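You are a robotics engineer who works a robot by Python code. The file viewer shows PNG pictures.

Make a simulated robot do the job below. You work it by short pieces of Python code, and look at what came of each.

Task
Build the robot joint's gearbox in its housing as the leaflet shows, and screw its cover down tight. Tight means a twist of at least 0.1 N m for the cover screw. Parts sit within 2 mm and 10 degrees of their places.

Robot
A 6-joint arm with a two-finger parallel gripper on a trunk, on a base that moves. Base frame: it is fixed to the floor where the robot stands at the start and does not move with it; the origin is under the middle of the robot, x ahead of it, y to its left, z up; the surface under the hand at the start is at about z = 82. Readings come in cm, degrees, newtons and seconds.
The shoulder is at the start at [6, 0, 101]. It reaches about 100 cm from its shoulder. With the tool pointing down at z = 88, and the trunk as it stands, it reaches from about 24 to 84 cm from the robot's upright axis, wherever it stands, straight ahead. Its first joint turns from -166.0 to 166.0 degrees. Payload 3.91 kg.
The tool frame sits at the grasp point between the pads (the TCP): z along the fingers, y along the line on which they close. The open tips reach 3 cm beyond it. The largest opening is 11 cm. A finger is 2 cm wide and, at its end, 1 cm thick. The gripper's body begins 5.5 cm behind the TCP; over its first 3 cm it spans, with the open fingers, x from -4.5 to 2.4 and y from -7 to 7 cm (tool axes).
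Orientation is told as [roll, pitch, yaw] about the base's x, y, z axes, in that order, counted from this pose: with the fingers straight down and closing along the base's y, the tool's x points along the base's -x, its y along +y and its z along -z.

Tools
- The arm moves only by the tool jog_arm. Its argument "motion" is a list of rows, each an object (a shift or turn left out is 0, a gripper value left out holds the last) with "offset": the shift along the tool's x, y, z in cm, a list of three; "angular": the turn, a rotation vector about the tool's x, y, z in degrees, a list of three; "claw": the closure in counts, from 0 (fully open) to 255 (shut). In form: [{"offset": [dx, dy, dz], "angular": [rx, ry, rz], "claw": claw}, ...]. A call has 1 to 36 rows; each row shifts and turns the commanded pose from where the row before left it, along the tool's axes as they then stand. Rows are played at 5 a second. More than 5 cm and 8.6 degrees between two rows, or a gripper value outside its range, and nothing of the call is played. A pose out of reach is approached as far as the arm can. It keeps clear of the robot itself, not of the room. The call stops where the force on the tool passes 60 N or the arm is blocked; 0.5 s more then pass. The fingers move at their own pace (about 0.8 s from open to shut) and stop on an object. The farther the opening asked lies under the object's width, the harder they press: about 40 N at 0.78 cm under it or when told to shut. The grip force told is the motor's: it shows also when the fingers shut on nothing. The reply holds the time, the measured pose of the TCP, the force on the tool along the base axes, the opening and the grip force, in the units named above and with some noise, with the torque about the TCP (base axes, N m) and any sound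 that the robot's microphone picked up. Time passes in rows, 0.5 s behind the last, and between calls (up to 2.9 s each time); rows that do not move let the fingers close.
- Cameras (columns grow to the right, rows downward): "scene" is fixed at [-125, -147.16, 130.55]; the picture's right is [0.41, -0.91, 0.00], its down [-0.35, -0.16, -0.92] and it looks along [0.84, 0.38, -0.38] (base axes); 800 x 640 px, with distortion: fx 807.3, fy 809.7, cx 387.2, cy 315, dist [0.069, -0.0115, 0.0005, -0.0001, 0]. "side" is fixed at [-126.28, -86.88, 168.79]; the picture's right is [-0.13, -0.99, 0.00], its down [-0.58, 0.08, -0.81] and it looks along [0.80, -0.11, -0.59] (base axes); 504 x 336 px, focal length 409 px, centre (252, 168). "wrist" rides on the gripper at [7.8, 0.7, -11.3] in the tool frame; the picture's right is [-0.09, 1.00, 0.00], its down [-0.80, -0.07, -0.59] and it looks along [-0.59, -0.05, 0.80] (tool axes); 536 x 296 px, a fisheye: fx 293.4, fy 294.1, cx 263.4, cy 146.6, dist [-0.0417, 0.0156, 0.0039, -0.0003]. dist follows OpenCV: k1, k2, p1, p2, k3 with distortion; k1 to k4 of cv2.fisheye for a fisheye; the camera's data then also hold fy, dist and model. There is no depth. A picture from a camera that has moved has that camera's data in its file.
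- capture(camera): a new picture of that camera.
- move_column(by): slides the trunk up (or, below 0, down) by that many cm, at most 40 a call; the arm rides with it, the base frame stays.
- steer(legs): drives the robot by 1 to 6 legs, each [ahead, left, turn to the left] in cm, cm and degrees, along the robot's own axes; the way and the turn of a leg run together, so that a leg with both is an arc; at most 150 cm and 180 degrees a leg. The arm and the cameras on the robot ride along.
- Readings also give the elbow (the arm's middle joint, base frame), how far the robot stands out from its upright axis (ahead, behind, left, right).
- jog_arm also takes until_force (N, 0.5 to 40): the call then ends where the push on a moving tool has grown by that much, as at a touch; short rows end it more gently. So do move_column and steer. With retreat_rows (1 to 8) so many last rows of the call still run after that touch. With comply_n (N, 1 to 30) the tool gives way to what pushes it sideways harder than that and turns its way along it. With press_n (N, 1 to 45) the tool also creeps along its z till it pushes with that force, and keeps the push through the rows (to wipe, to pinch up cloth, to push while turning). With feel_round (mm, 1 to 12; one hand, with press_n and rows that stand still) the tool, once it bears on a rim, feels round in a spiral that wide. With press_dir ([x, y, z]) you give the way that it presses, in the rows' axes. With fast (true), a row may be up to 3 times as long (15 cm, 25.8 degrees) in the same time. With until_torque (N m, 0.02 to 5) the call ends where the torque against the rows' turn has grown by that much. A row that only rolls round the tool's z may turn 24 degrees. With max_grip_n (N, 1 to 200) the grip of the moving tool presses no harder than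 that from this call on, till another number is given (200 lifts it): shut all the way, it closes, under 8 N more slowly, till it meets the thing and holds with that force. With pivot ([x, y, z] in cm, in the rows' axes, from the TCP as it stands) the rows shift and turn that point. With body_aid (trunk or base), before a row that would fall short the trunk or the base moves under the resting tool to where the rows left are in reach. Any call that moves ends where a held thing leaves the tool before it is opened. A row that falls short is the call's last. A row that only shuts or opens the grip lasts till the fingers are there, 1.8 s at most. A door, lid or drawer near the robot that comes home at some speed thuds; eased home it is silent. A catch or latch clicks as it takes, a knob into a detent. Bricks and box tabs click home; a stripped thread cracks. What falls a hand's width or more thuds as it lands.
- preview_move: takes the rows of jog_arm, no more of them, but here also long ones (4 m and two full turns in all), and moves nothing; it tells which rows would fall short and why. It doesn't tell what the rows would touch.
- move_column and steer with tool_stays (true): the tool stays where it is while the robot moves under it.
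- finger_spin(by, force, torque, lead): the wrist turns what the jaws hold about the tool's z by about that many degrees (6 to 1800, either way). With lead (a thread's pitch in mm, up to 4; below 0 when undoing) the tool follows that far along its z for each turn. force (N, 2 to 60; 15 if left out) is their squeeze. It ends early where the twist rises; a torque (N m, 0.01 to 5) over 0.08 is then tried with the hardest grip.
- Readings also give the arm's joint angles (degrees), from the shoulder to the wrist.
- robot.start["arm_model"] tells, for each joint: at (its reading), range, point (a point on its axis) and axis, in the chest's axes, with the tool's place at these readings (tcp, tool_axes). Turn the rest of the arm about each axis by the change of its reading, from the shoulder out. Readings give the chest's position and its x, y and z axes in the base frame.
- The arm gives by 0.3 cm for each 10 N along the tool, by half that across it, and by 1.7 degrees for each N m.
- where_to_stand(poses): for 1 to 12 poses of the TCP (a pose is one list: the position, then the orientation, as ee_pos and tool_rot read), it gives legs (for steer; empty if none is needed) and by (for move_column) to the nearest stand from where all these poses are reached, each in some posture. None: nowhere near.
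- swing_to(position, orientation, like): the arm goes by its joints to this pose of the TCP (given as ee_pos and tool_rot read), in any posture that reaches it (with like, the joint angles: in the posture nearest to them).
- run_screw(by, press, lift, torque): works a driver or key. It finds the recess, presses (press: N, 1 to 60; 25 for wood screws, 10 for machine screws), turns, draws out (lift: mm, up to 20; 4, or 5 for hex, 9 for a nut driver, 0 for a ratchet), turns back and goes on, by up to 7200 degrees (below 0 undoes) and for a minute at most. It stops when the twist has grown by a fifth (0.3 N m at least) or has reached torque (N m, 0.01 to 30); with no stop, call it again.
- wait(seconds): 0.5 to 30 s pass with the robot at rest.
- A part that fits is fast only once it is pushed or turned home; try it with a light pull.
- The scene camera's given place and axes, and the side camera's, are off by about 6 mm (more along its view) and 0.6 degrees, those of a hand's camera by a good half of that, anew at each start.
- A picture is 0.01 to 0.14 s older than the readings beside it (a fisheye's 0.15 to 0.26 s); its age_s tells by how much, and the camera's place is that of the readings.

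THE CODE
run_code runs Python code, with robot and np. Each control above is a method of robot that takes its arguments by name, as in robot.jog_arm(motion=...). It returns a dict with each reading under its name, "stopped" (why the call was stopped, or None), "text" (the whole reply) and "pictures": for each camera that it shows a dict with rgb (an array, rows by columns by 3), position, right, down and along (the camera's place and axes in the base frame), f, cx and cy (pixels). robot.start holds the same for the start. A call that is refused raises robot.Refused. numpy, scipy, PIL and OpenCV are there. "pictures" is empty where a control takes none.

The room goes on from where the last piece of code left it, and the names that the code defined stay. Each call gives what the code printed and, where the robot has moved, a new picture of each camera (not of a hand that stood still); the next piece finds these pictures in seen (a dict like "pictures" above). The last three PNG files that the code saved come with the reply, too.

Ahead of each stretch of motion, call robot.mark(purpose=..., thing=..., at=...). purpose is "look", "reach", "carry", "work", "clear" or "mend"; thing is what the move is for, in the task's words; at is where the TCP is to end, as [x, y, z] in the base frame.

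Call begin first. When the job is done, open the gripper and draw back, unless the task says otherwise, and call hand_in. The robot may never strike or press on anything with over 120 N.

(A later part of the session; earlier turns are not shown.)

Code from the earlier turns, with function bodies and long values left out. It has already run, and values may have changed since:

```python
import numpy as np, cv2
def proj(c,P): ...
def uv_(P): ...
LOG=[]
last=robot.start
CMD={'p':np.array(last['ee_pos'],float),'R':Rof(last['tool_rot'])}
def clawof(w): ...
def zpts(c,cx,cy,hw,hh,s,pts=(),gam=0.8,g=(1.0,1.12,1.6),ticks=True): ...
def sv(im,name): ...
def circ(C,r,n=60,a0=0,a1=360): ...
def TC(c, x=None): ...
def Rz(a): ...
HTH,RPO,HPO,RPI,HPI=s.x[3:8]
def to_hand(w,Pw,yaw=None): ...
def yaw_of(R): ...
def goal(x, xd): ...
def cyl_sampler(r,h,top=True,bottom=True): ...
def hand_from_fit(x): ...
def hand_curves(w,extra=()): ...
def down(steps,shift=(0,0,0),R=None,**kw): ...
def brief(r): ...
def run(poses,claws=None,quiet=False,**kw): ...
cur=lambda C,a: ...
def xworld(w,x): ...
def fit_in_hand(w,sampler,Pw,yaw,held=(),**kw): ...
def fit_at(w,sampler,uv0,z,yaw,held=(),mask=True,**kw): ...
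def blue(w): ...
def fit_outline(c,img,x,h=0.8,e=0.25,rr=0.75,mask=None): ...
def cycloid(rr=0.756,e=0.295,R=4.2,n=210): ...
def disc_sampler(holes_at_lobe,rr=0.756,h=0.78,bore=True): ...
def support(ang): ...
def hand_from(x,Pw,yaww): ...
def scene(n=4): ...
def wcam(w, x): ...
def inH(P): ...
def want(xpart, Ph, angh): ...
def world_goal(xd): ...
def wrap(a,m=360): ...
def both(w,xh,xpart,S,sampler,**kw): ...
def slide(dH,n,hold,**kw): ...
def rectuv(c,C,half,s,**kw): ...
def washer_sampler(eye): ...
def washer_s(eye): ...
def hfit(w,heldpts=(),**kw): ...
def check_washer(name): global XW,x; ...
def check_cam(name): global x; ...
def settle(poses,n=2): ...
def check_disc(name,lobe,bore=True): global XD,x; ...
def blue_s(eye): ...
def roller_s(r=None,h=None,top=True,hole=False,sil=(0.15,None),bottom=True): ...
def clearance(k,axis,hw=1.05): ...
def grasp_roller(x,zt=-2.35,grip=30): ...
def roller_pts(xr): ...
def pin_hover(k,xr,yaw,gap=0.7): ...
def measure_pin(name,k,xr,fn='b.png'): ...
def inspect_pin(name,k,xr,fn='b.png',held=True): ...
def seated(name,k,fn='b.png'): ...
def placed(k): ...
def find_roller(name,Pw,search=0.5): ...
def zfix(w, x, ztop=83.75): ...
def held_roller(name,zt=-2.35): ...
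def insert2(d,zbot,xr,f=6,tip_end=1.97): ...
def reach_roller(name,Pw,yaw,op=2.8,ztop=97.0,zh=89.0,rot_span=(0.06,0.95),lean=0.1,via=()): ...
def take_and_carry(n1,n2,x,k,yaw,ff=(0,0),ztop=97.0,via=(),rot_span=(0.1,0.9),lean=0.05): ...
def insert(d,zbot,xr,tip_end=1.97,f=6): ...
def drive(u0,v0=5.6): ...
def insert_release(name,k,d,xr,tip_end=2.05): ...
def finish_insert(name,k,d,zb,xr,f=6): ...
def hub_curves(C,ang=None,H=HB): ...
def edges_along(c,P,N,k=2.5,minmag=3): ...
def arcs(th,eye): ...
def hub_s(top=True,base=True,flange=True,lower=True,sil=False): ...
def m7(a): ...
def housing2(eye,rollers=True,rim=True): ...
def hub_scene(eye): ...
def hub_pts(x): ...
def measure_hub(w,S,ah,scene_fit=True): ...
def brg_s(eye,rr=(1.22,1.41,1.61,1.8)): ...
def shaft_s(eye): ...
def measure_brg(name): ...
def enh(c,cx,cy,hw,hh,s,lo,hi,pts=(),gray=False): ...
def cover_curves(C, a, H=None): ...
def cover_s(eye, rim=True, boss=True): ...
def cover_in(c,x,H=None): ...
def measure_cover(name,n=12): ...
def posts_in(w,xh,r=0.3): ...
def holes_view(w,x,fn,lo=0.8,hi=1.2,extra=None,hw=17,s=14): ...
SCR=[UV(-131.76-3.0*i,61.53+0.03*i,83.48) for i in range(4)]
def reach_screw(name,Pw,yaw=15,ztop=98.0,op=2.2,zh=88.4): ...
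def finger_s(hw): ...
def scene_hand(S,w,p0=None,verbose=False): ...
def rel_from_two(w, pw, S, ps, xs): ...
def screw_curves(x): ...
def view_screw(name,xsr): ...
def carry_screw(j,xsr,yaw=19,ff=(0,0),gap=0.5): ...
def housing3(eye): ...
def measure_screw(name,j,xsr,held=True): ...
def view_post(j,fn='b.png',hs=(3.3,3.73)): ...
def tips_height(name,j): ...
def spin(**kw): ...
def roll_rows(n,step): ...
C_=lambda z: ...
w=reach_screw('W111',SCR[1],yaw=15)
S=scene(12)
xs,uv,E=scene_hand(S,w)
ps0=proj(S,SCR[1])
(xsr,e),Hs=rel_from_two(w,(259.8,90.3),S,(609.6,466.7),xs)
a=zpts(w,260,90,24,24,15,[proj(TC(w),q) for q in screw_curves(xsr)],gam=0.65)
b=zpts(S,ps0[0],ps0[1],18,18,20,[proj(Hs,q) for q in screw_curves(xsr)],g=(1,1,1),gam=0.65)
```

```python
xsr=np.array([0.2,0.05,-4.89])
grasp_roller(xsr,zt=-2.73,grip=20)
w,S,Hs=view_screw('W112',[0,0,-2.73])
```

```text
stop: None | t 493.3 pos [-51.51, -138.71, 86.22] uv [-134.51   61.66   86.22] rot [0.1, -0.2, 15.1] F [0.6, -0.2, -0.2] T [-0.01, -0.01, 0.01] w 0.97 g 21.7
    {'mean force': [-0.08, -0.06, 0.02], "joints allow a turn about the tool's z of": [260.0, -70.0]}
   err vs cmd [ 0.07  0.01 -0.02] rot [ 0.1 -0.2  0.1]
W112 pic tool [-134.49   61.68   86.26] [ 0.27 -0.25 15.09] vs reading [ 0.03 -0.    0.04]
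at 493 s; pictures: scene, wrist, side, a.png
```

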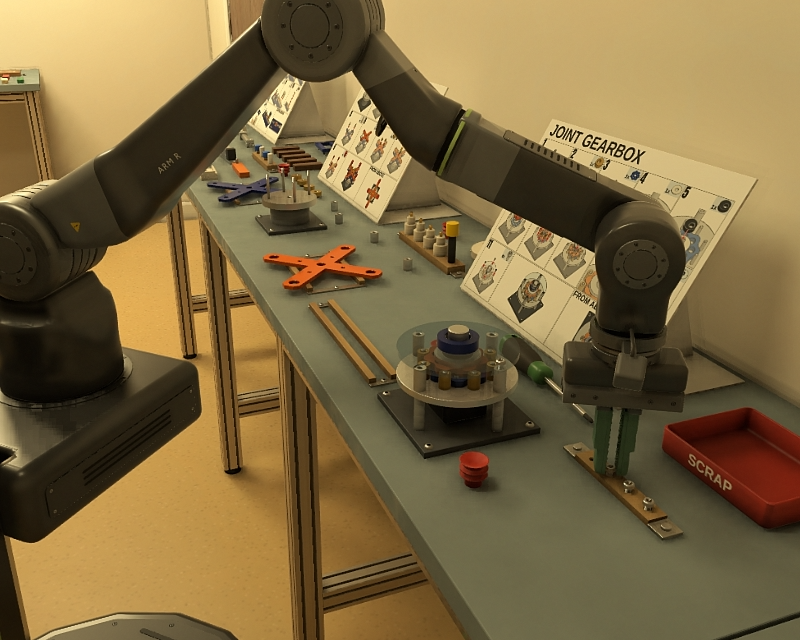

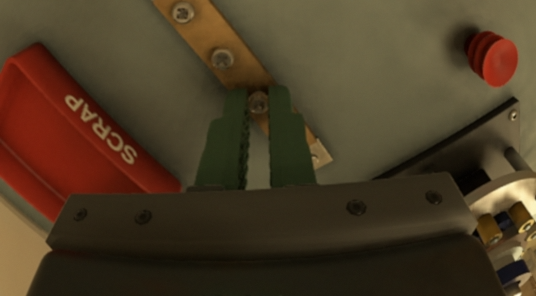

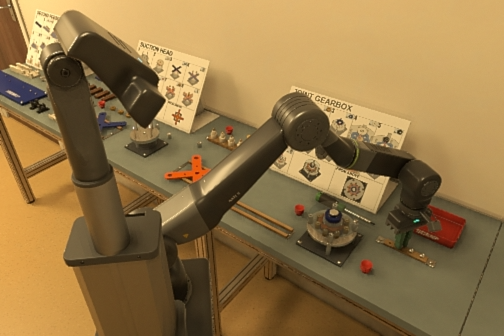

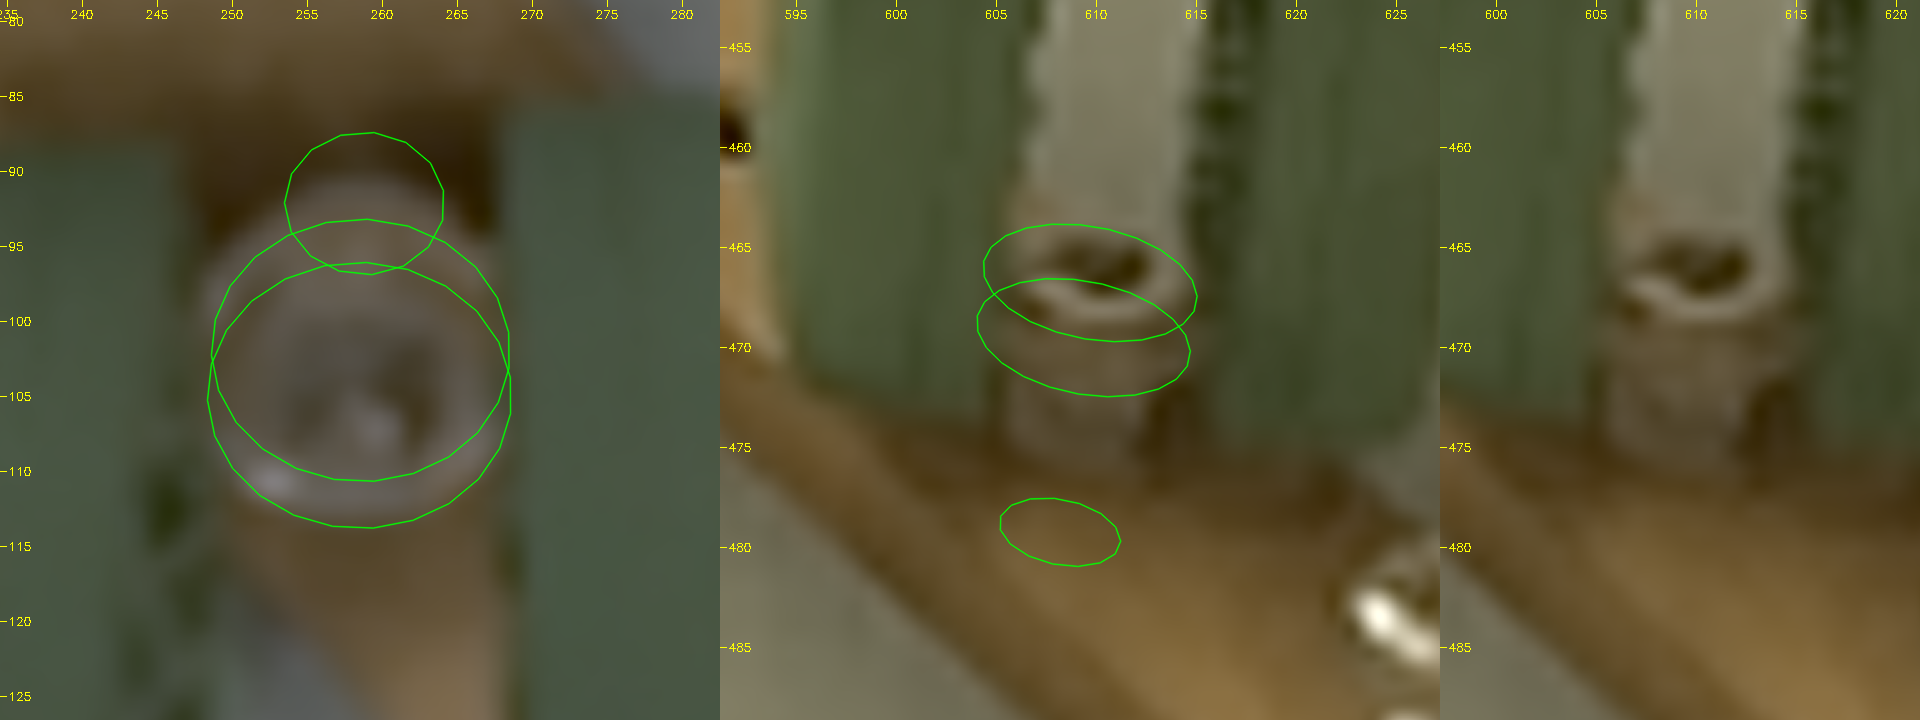

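```python
xsr=np.array([-0.05,0,-2.72])
carry_screw(2,xsr,yaw=19,ff=(0,0))
w,S,xh,d=measure_screw('W113',2,xsr)
```

```text
stop: None | t 496.8 pos [-43.7, -114.37, 95.8] uv [-111.77   49.97   95.8 ] rot [-0.1, 0.0, 19.2] F [-0.2, 0.7, -0.1] T [0.0, 0.01, 0.01] w 0.97 g 20.8
    {'mean force': [0.18, -0.17, -0.31], "joints allow a turn about the tool's z of": [250.0, -90.0]}
   err vs cmd [-0.16 -0.1   0.08] rot [-0.1  0.   0.2]
W113 pic tool [-111.73   49.99   95.77] [-0.1 -0.1 19.1] vs reading [ 0.04  0.02 -0.03]
   housing in hand [  -3.895   -4.551   -8.024 -153.699    0.247    0.029] n 130 / 147 vs reading [ 0.11  0.07  0.06 -0.04]
   screw tip minus post [ 0.259 -0.019  3.777] | tips: wrist [ 0.212 -0.002  4.967] both [ 0.228 -0.02   5.006] [array([ 0.1, -0. ]), array([ 0.1, -0. ])] tilt [0.25 0.03]
at 497 s; pictures: scene, wrist, side, a.png, b.png
```

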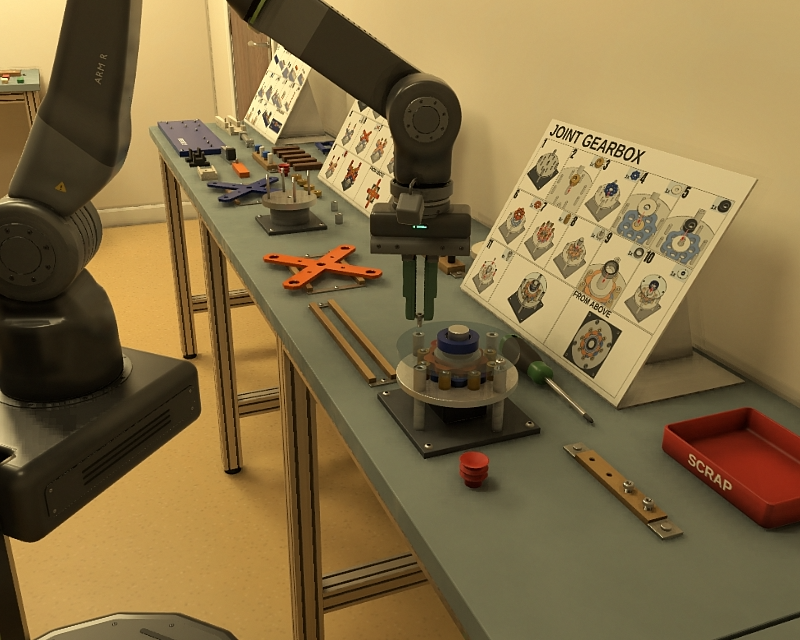

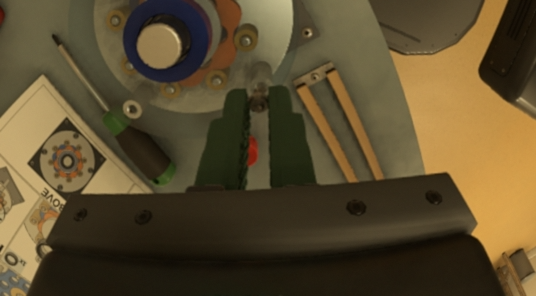

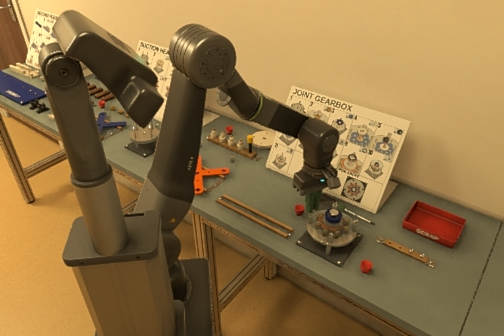

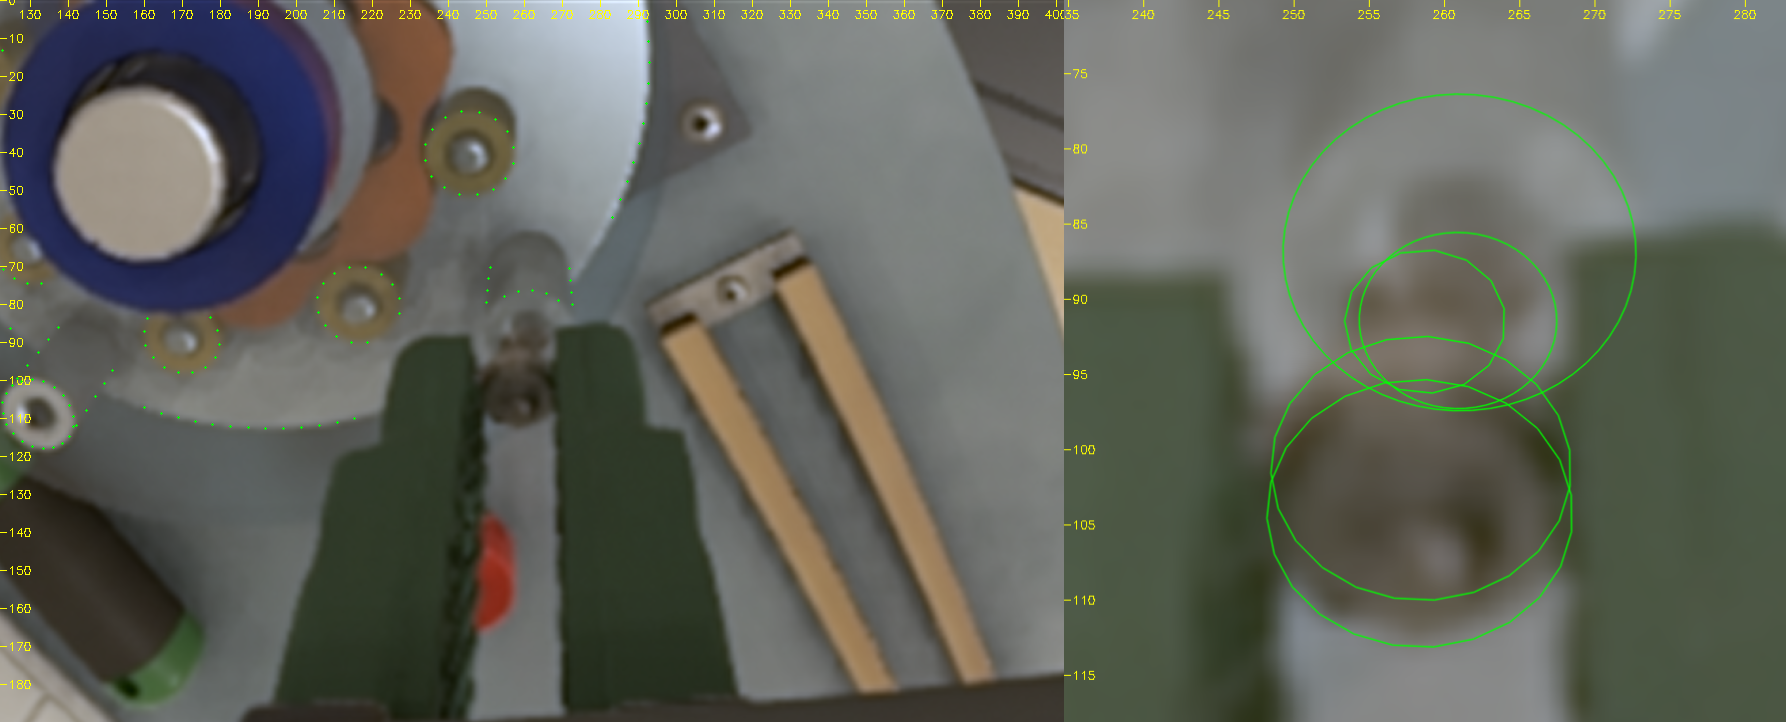

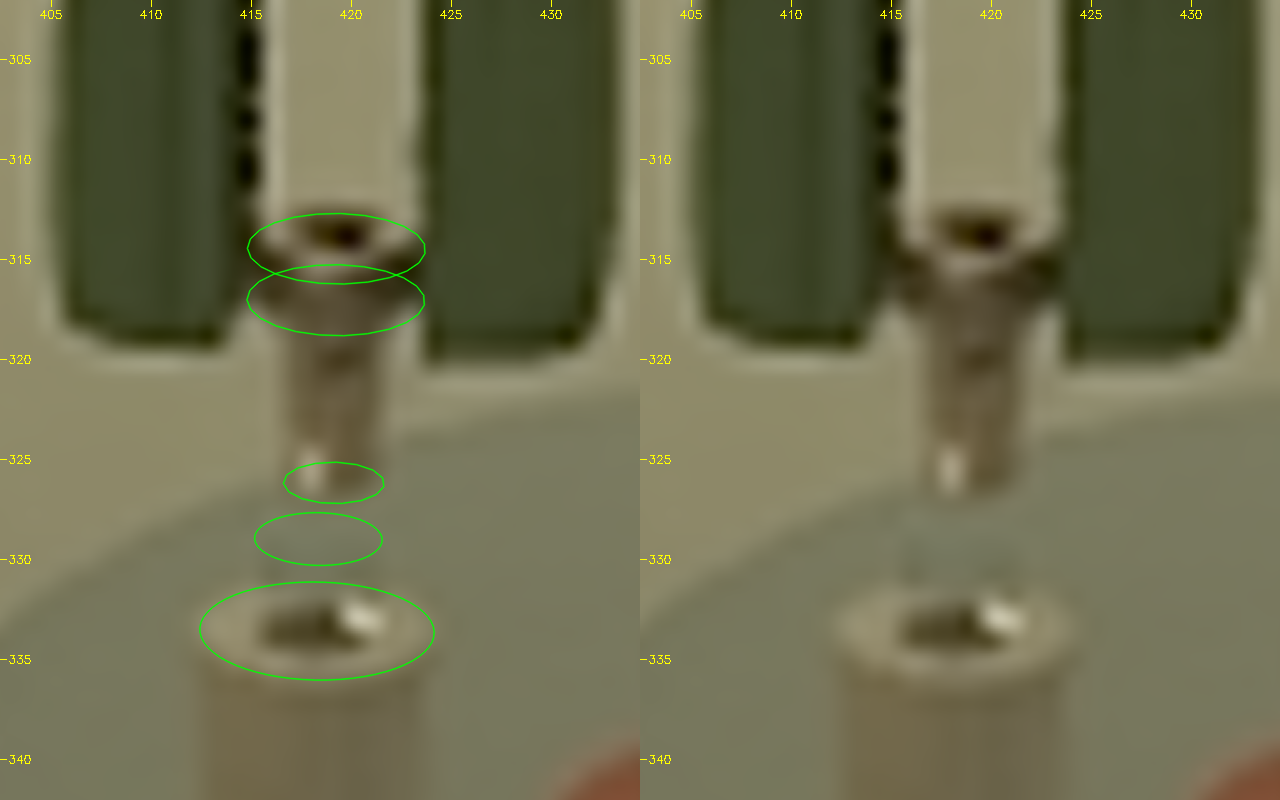

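```python
xsr=np.array([-0.08,0,-2.72])
sh=-(Rz(HTH)@np.r_[np.array([0.28,-0.025])*0.8,0])
down([0.15,0.15,0,0],sh,until_force=3)
w,S,xh,d=measure_screw('W114',2,xsr)
```

```text
stop: None | t 497.8 pos [-43.38, -114.25, 95.36] uv [-111.46   50.11   95.36] rot [-0.1, 0.0, 19.2] F [0.4, -0.5, -0.9] T [-0.04, -0.02, 0.0] w 0.97 g 21.8
    {'mean force': [-0.23, 0.13, 0.03], "joints allow a turn about the tool's z of": [250.0, -90.0]}
   err vs cmd [-0.01 -0.12 -0.06] rot [-0.1  0.   0.2]
W114 pic tool [-111.37   50.14   95.41] [-0.1  -0.01 19.24] vs reading [0.08 0.05 0.05]
   housing in hand [  -4.152   -4.697   -7.678 -153.678    0.204   -0.016] n 135 / 154 vs reading [ 0.24 -0.06  0.05  0.12]
   screw tip minus post [-0.011 -0.042  3.43 ] | tips: wrist [-0.085 -0.011  4.62 ] both [-0.039 -0.044  4.724] [array([ 0.1, -0. ]), array([ 0., -0.])] tilt [ 0.2  -0.02]
at 498 s; pictures: scene, wrist, side, a.png, b.png
```

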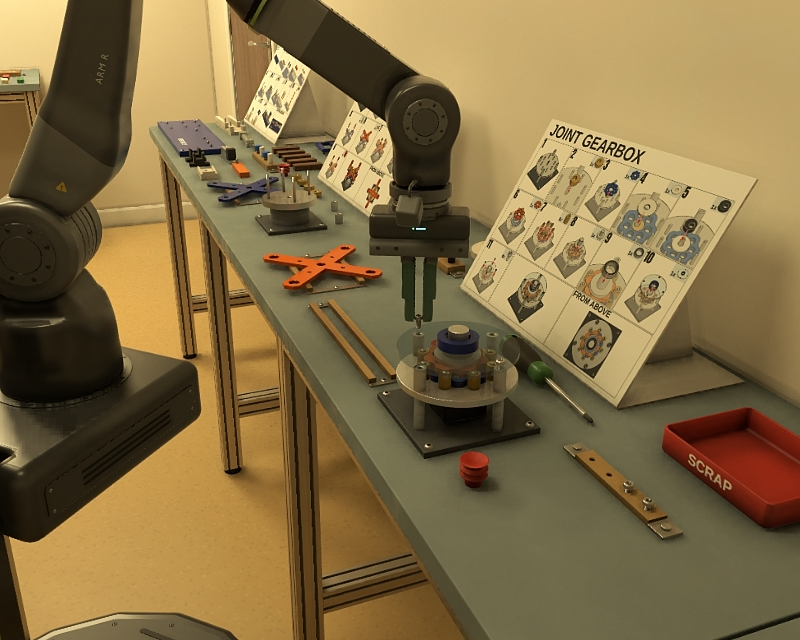

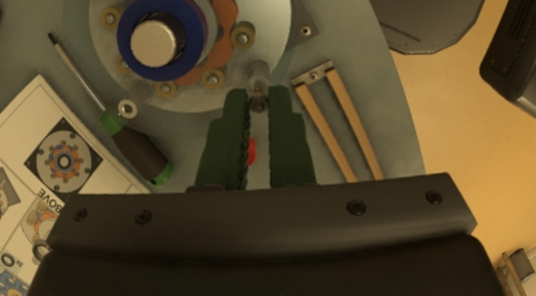

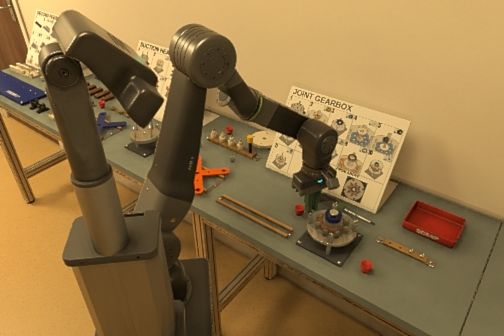

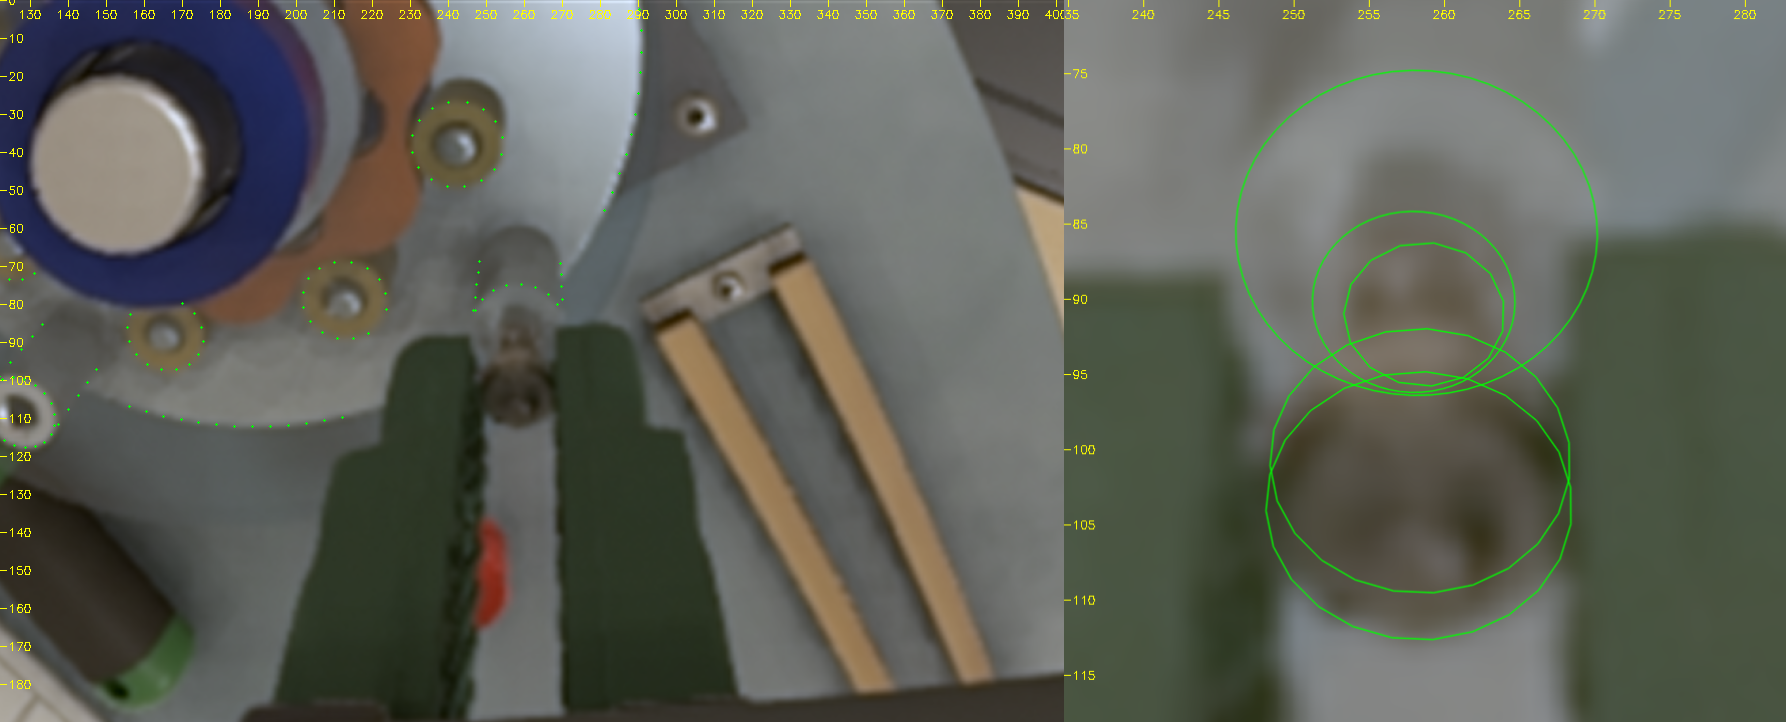

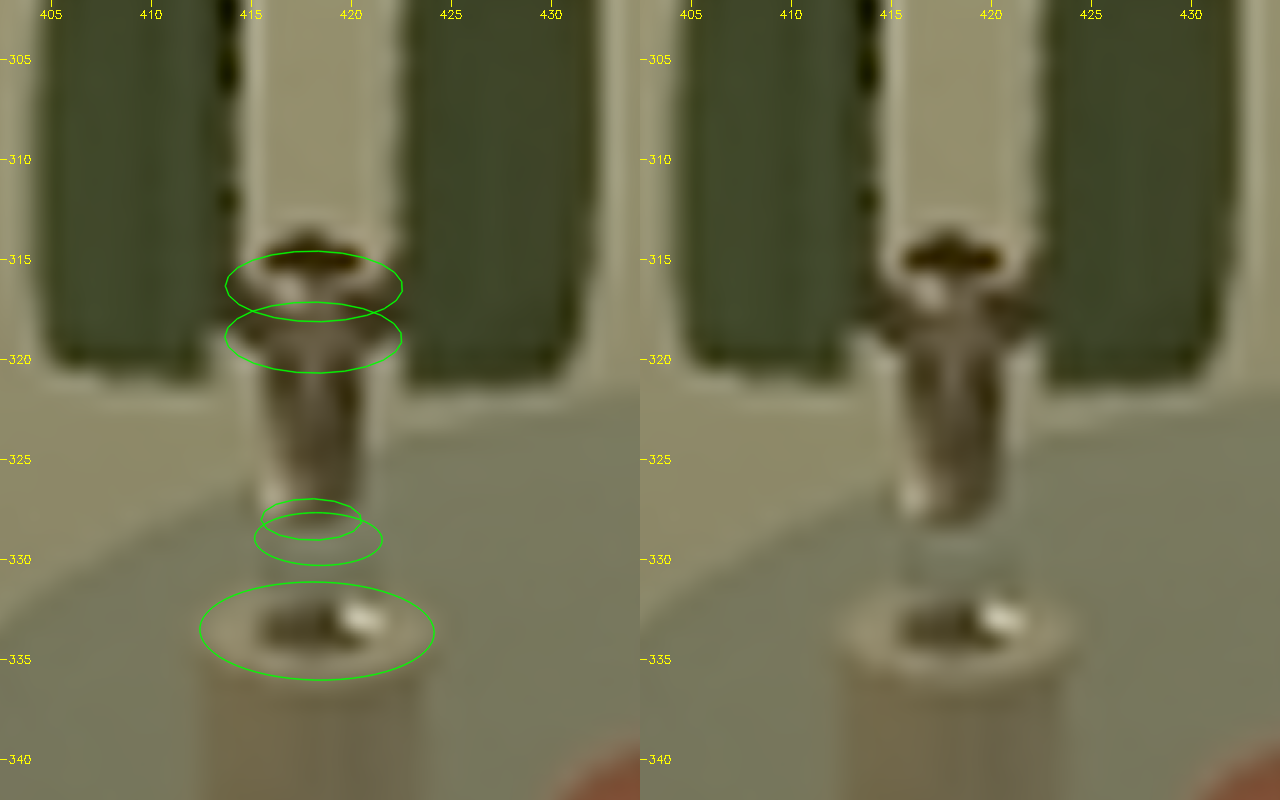

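```python
sh=-(Rz(HTH)@np.r_[0.01,-0.04,0])
r=down([0.08,0.1,0.12,0.15,0.15,0.12,0.1,0.08,0.08,0.08],sh,until_force=3)
w,S,xh,d=measure_screw('W115',2,xsr)
```

```text
stop: stopped in row 10: the force on the tool changed by as much as was asked; the commanded pose now lies on the row's line, as far along as the tool got | t 500.3 pos [-43.4, -114.19, 94.63] uv [-111.43   50.06   94.63] rot [-0.1, -0.1, 19.2] F [1.6, 0.3, -1.6] T [0.0, -0.04, 0.01] w 0.97 g 21.2
    {"joints allow a turn about the tool's z of": [250.0, -90.0], 'stopped in row 10': "the force on the tool changed by as much as was asked; the commanded pose now lies on the row's line, as far along as the tool got"}
W115 pic tool [-111.48   50.11   94.6 ] [-0.13 -0.07 19.15] vs reading [ 0.01 -0.07 -0.03]
   housing in hand [  -4.173   -4.646   -6.796 -153.695    0.185    0.057] n 121 / 135 vs reading [ 0.11 -0.04  0.12  0.01]
   screw tip minus post [-0.001  0.013  2.555] | tips: wrist [-0.074  0.044  3.746] both [-0.033 -0.005  3.847] [array([ 0.4, -0.1]), array([ 0.2, -0.1])] tilt [0.19 0.06]
at 500 s; pictures: scene, wrist, side, a.png, b.png
```

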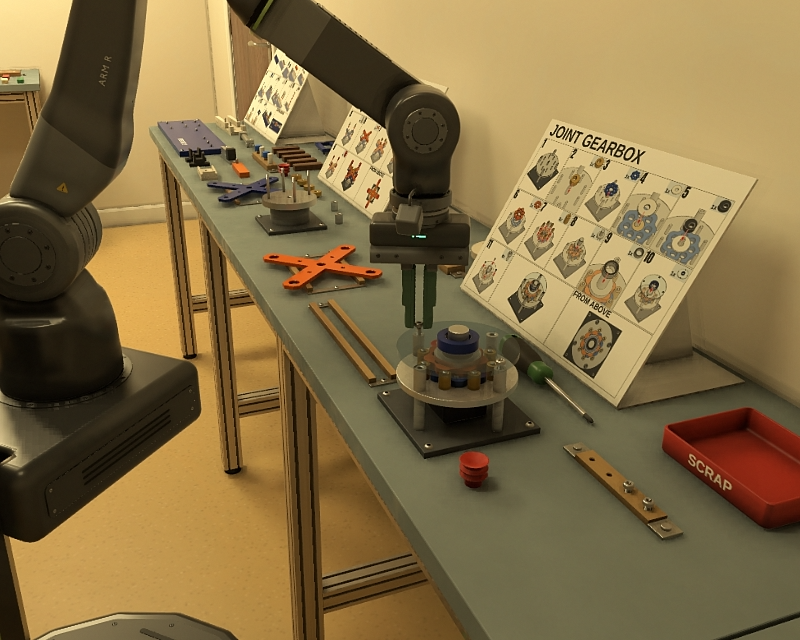

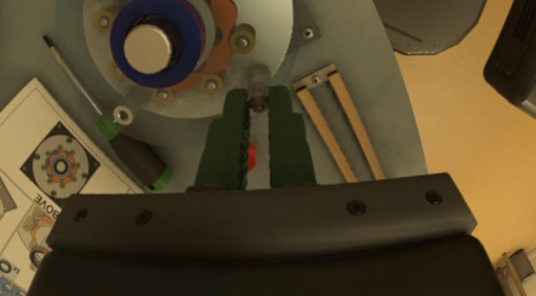

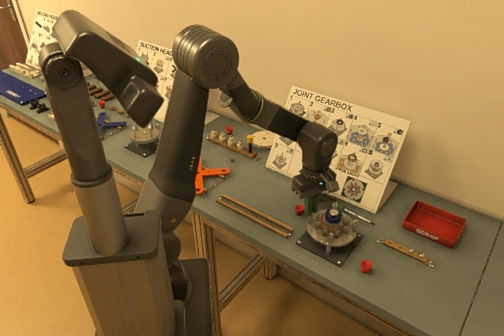

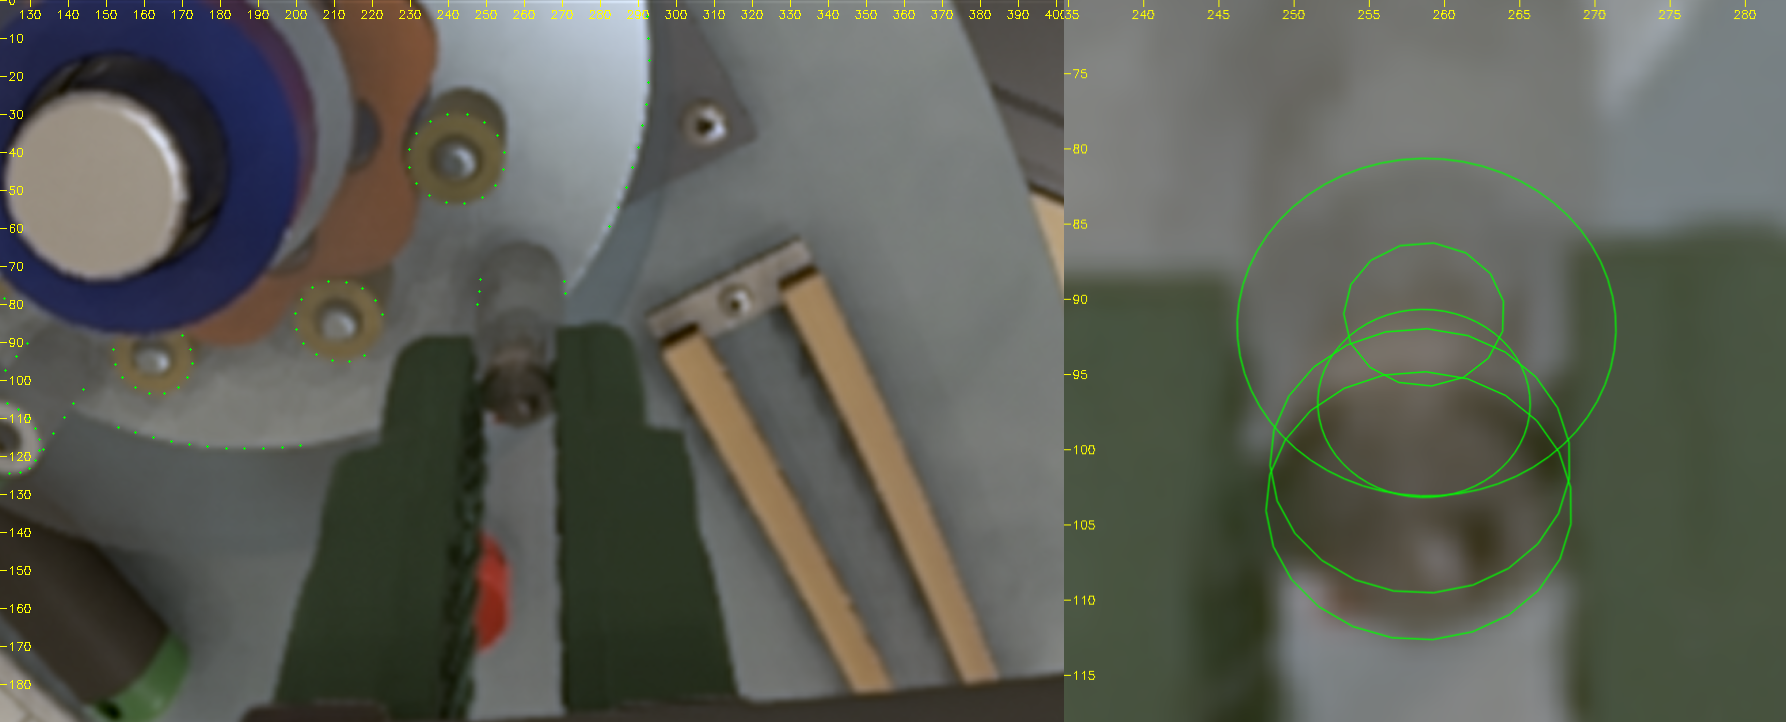

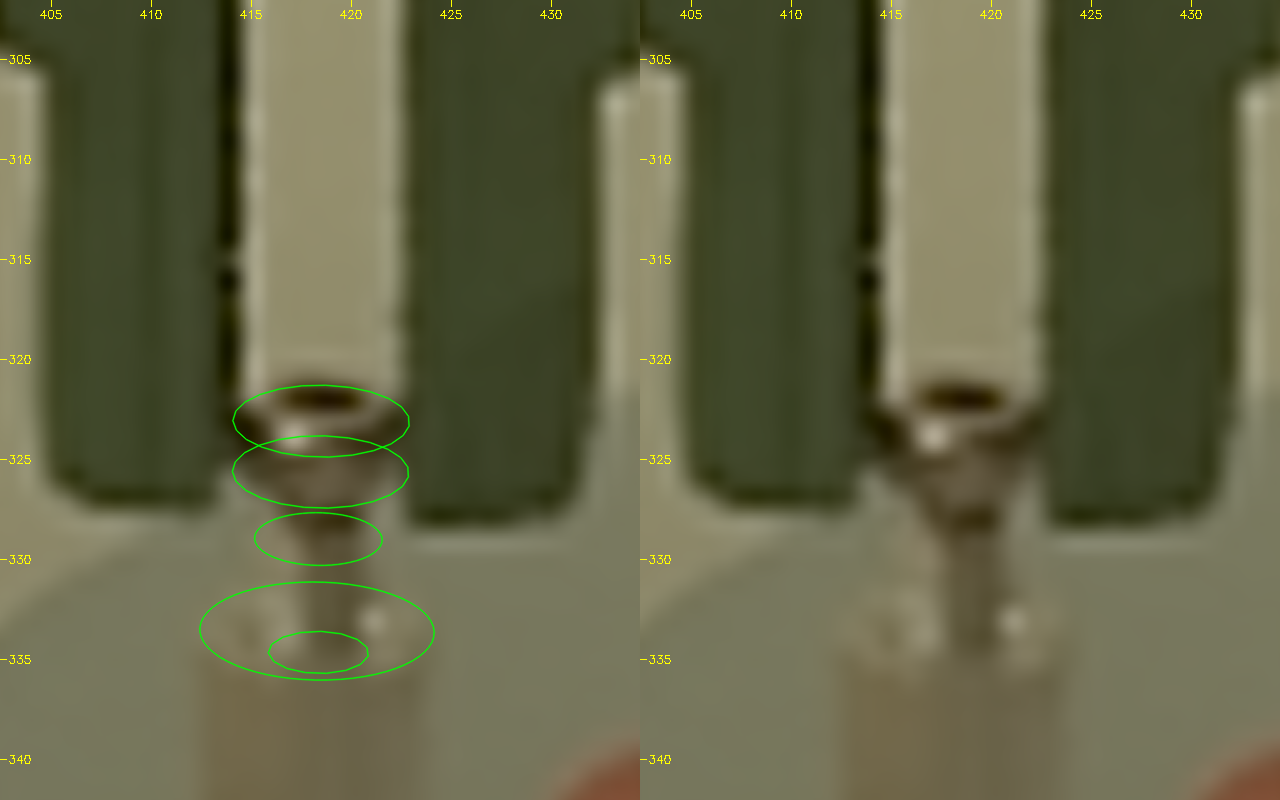

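```python
for r in LOG[-26:]:
    print(r.get('time_s'),uv_(r['ee_pos']),r['tool_rot'],r['ft_force'],r.get('mean force'),r['torque'],r['width'],r['gripper_force'],'|',str(r.get('stopped'))[:60],'|',{k:v for k,v in r.items() if k not in ('stopped','text','time_s','ee_pos','tool_rot','ft_force','torque','width','gripper_force','joint angles','elbow','trunk travel left (down, up)','robot x, y, heading','stands out','chest position','chest axes','pictures','mean force') and not k.startswith('stopped') and not k.startswith('joints')})
```

```text
319.2 [-122.85   54.82   94.65] [0.1, -0.2, 19.2] [-1.7, -1.7, 0.9] None [0.04, 0.04, -0.02] 0.97 20.9 | None | {}
335.8 [-122.96   54.78   94.38] [0.2, 0.1, -160.8] [0.2, -0.1, 0.1] [0.42, -0.06, -0.15] [0.0, 0.0, 0.0] 1.79 0.1 | None | {'fingers rolled': 360.0, 'strokes': 3}
400.2 [-122.98   54.89   94.43] [0.3, 0.2, 138.1] [-0.3, -0.7, -0.3] [0.36, -0.11, -0.27] [-0.01, -0.01, 0.02] 1.71 0.1 | None | {'fingers rolled': 1140.0, 'strokes': 7}
400.8 [-123.08   54.91   94.24] [0.3, 0.2, 138.1] [-1.5, -0.2, -0.4] None [0.01, -0.04, -0.01] 1.71 0.0 | None | {}
454.1 [-122.97   54.74   94.31] [0.1, 0.0, -117.5] [0.9, 0.3, -0.5] [0.08, -0.22, -0.14] [0.0, 0.04, -0.02] 1.7 0.0 | it turns too hard, or the strokes slip, at about 0.13 N m | {'fingers rolled': 396.0, 'strokes': 6}
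454.5 [-122.9    54.8    94.14] [0.1, 0.0, -117.5] [-0.1, -0.2, 1.1] None [0.01, 0.02, 0.01] 1.7 0.1 | None | {}
469.6 [-122.96   54.78   94.17] [-0.1, -0.1, -117.8] [0.3, 0.2, 1.1] [0.45, 0.22, -0.17] [0.0, -0.02, 0.01] 1.71 0.0 | None | {'fingers rolled': 120.0, 'strokes': 3}
470.7 [-122.84   54.79   94.14] [-0.1, -0.1, -117.8] [-0.2, -0.8, 0.9] [0.53, -0.23, 1.2] [-0.02, -0.02, -0.03] 0.89 40.1 | None | {}
474.7 [-122.9    54.79   94.17] [0.2, 0.1, -153.4] [0.1, -1.6, 1.9] None [-0.08, -0.03, 0.14] 0.89 40.0 | None | {}
475.2 [-122.9    54.79   94.17] [0.0, 0.1, -153.5] [-0.7, -2.2, -0.5] [-1.22, -1.16, 0.19] [-0.07, 0.07, 0.01] 0.89 39.8 | None | {}
475.7 [-122.9    54.79   94.17] [0.0, 0.1, -153.5] [-1.5, -0.1, 0.2] [-1.23, -2.03, 0.62] [-0.14, 0.02, 0.01] 0.89 39.6 | None | {}
476.2 [-122.85   54.77   94.08] [0.0, 0.1, -153.5] [-2.2, -2.8, -0.3] [-1.49, -2.16, 0.29] [-0.04, 0.08, 0.05] 0.89 40.5 | None | {}
476.8 [-122.85   54.77   94.08] [-0.1, 0.1, -153.5] [-1.5, -1.9, 0.0] [-1.35, -2.53, 0.18] [-0.05, 0.1, 0.01] 0.89 39.9 | None | {}
477.3 [-122.85   54.77   94.08] [-0.1, 0.1, -153.5] [-2.7, -2.3, -1.4] [-1.45, -3.12, -0.22] [-0.07, 0.08, 0.04] 0.89 39.9 | None | {}
477.8 [-122.85   54.77   94.08] [-0.1, 0.1, -153.5] [-1.6, -4.1, 0.2] [-1.32, -2.62, 0.42] [-0.04, 0.13, 0.07] 0.89 39.6 | None | {}
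479.6 [-122.85   54.76   94.08] [-0.1, 0.2, -171.3] [-0.3, -1.2, 4.0] None [-0.01, 0.02, 0.0] 0.9 40.0 | None | {}
481.1 [-122.85   54.89   94.15] [0.1, -0.1, -131.5] [1.2, -0.3, -0.4] None [-0.02, 0.01, 0.0] 1.7 0.0 | None | {}
482.3 [-122.85   54.89   94.12] [0.1, 0.0, -131.9] [0.5, 0.3, 1.1] None [0.0, -0.03, -0.01] 1.68 0.1 | stopped in row 4: the force on the tool changed by as much a | {}
483.1 [-122.89   54.88   94.14] [0.0, 0.1, -131.9] [1.0, -1.3, 0.2] [0.75, 0.07, 0.41] [-0.01, 0.02, 0.0] 0.95 39.4 | None | {}
485.0 [-122.87   54.88   94.2 ] [-0.1, 0.2, -142.6] [0.7, -0.8, 0.1] None [0.03, -0.02, -0.01] 0.89 40.3 | stopped in row 5: the torque grew by the amount asked; the c | {}
485.7 [-123.02   54.81   94.24] [-0.1, 0.4, -142.7] [0.7, 0.6, -0.3] [0.67, -0.11, -0.27] [-0.01, 0.01, -0.01] 1.86 0.1 | None | {}
491.2 [-134.87   61.55   88.35] [-0.1, 0.0, 15.1] [-0.3, 0.2, -0.2] [0.23, 0.21, -0.35] [0.02, -0.06, 0.01] 2.18 0.0 | None | {}
493.3 [-134.51   61.66   86.22] [0.1, -0.2, 15.1] [0.6, -0.2, -0.2] [-0.08, -0.06, 0.02] [-0.01, -0.01, 0.01] 0.97 21.7 | None | {}
496.8 [-111.77   49.97   95.8 ] [-0.1, 0.0, 19.2] [-0.2, 0.7, -0.1] [0.18, -0.17, -0.31] [0.0, 0.01, 0.01] 0.97 20.8 | None | {}
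497.8 [-111.46   50.11   95.36] [-0.1, 0.0, 19.2] [0.4, -0.5, -0.9] [-0.23, 0.13, 0.03] [-0.04, -0.02, 0.0] 0.97 21.8 | None | {}
500.3 [-111.43   50.06   94.63] [-0.1, -0.1, 19.2] [1.6, 0.3, -1.6] None [0.0, -0.04, 0.01] 0.97 21.2 | stopped in row 10: the force on the tool changed by as much  | {}
at 500 s; pictures: none, as the robot has not moved
```

```python
robot.mark(purpose='work',thing='cover screw',at=[float(CMD['p'][0]),float(CMD['p'][1]),94.15])
down([0.06],(0,0,0))
r=spin(by=360,force=15,lead=1.0)
w,S=tips_height('W116',2)
S=view_post(2,'a.png',hs=(3.3,3.7,4.13))
```

```text
stop: None | t 500.6 pos [-43.4, -114.19, 94.63] uv [-111.43   50.06   94.63] rot [-0.1, -0.1, 19.2] F [1.1, 0.4, 2.2] T [0.02, -0.05, 0.03] w 0.97 g 21.7
    {"joints allow a turn about the tool's z of": [250.0, -90.0]}
   err vs cmd [0.   0.   0.06] rot [-0.1 -0.1  0. ]
stop: None | t 517.3 pos [-43.56, -114.21, 94.38] uv [-111.56   49.96   94.38] rot [-0.1, 0.6, -161.2] F [0.0, 0.5, 0.6] T [-0.01, 0.0, 0.0] w 1.79 g 0.2
{'stopped': None, 'mean force': [0.37, 0.25, -0.46], 'fingers rolled': 360.0, 'strokes': 3}
W116 pic tool [-111.48   50.03   94.49] [  -0.1     0.7  -161.23] vs reading [0.11 0.01 0.11]
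   housing in hand [ 4.116  4.703 -6.704 26.701  0.098 -0.486] n 147 / 179 vs reading [-0.18 -0.04  0.03  0.02]
   tips: wrist [-0.032  0.012  3.707] both [-0.035  0.009  3.709] [array([-0.1,  0. ]), array([ 0., -0.])] scene on axis 3.72 side px -0.08 reading 3.65
at 517 s; pictures: scene, wrist, side, b.png, a.png
```

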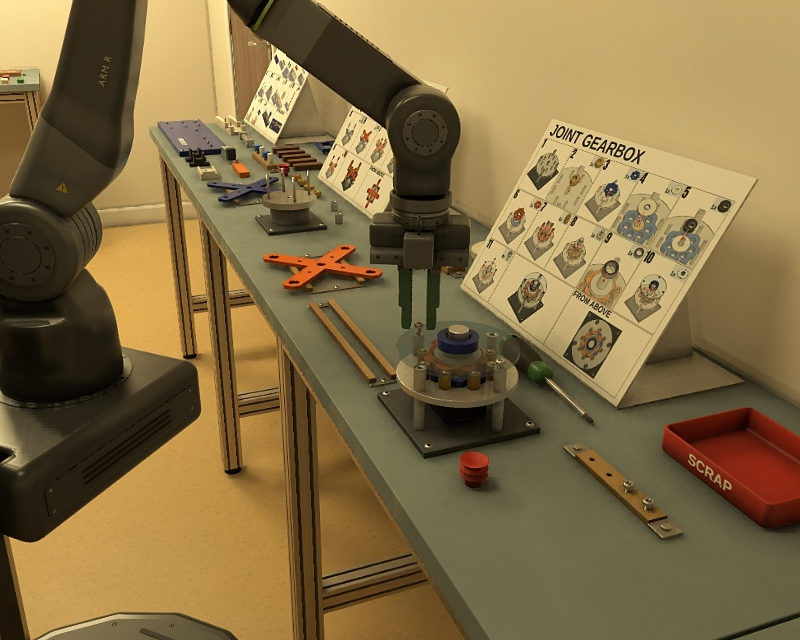

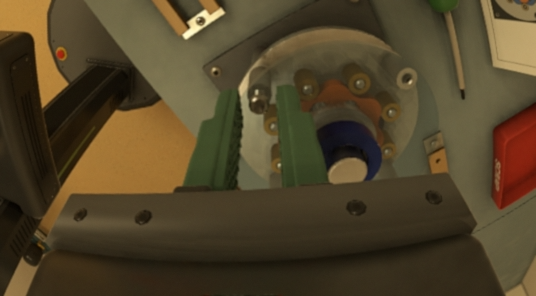

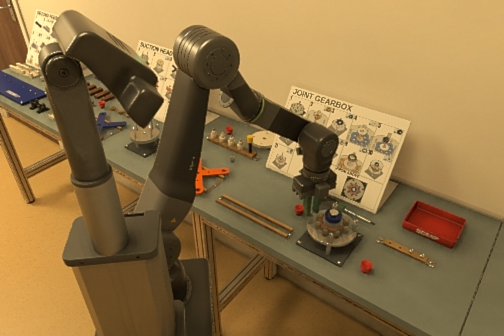

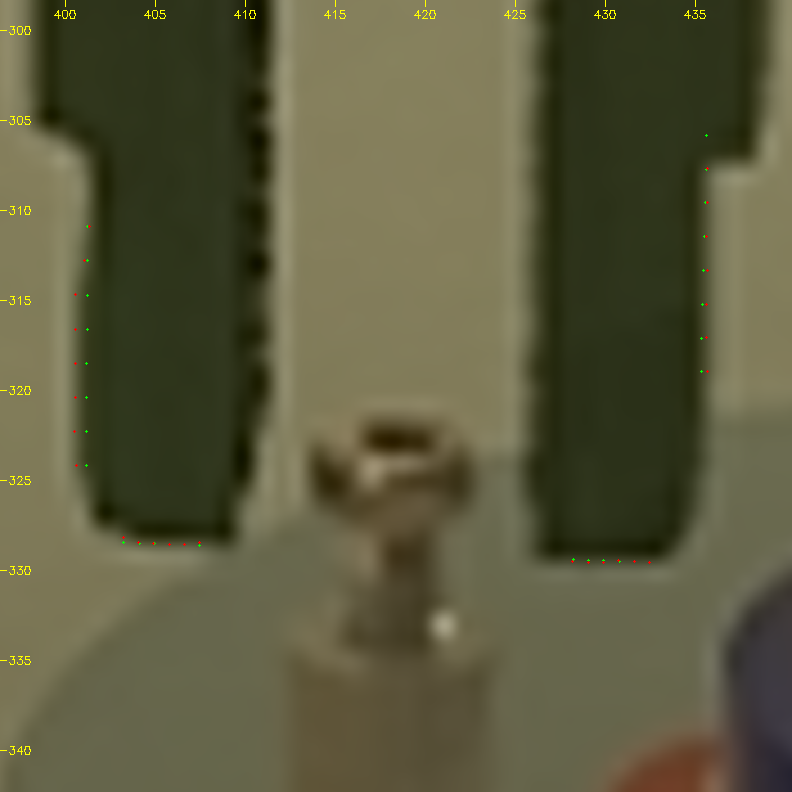

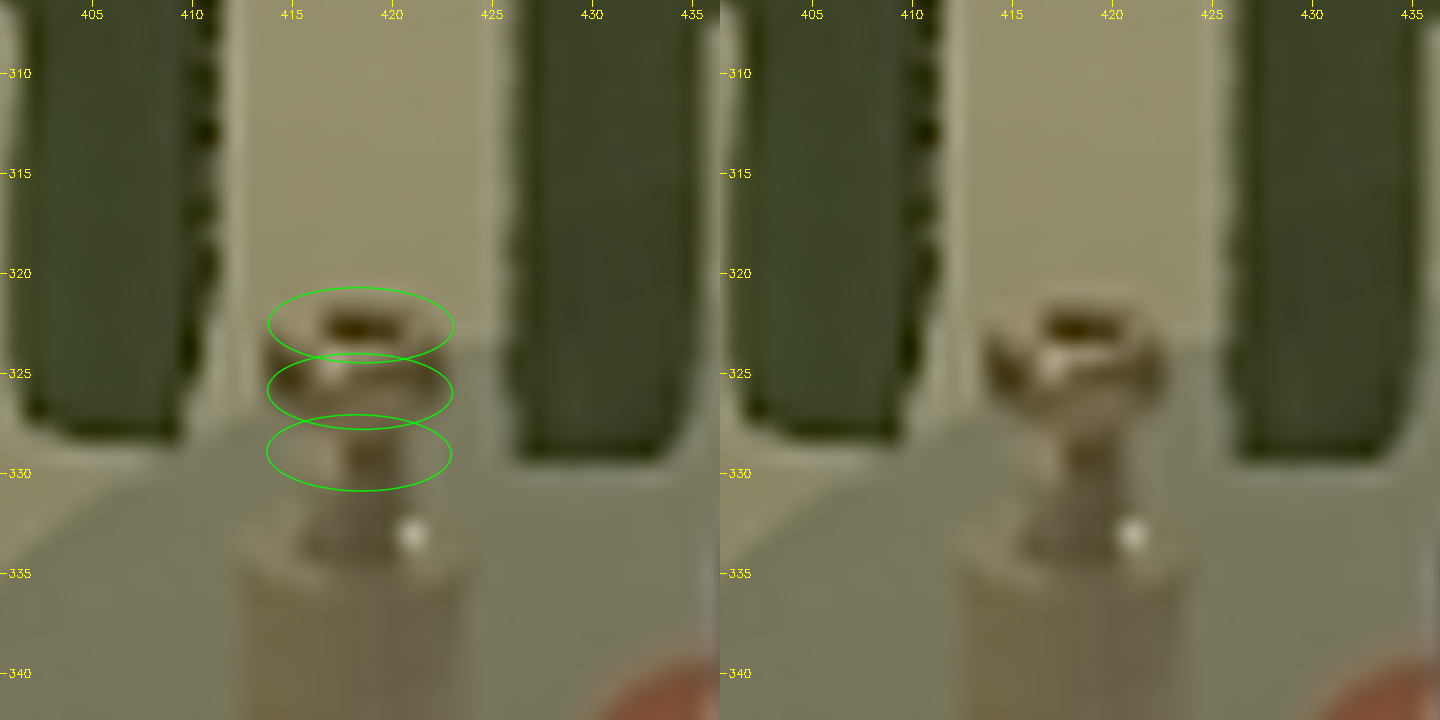

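```python
r=spin(by=1080,force=15,lead=1.05)
w,S=tips_height('W117',2)
S=view_post(2,'a.png',hs=(3.3,3.73))
```

```text
stop: None | t 580.6 pos [-43.46, -114.03, 94.29] uv [-111.36   49.9    94.29] rot [0.7, 1.0, -161.5] F [-0.5, 0.7, 0.1] T [0.01, 0.01, -0.03] w 1.74 g 0.1
{'stopped': None, 'mean force': [0.55, 0.18, -0.51], 'fingers rolled': 1080.0, 'strokes': 7}
W117 pic tool [-111.38   50.04   94.41] [   0.69    1.19 -161.58] vs reading [ 0.09 -0.12  0.12]
   housing in hand [ 4.184  4.694 -6.613 27.044 -0.687 -1.016] n 154 / 178 vs reading [-0.23 -0.01  0.07  0.02]
   tips: wrist [-0.095  0.027  3.59 ] both [-0.1   -0.013  3.567] [array([-0.7,  0.1]), array([ 0.3, -0. ])] scene on axis 3.61 side px -0.74 reading 3.56
at 581 s; pictures: scene, wrist, side, b.png, a.png
```

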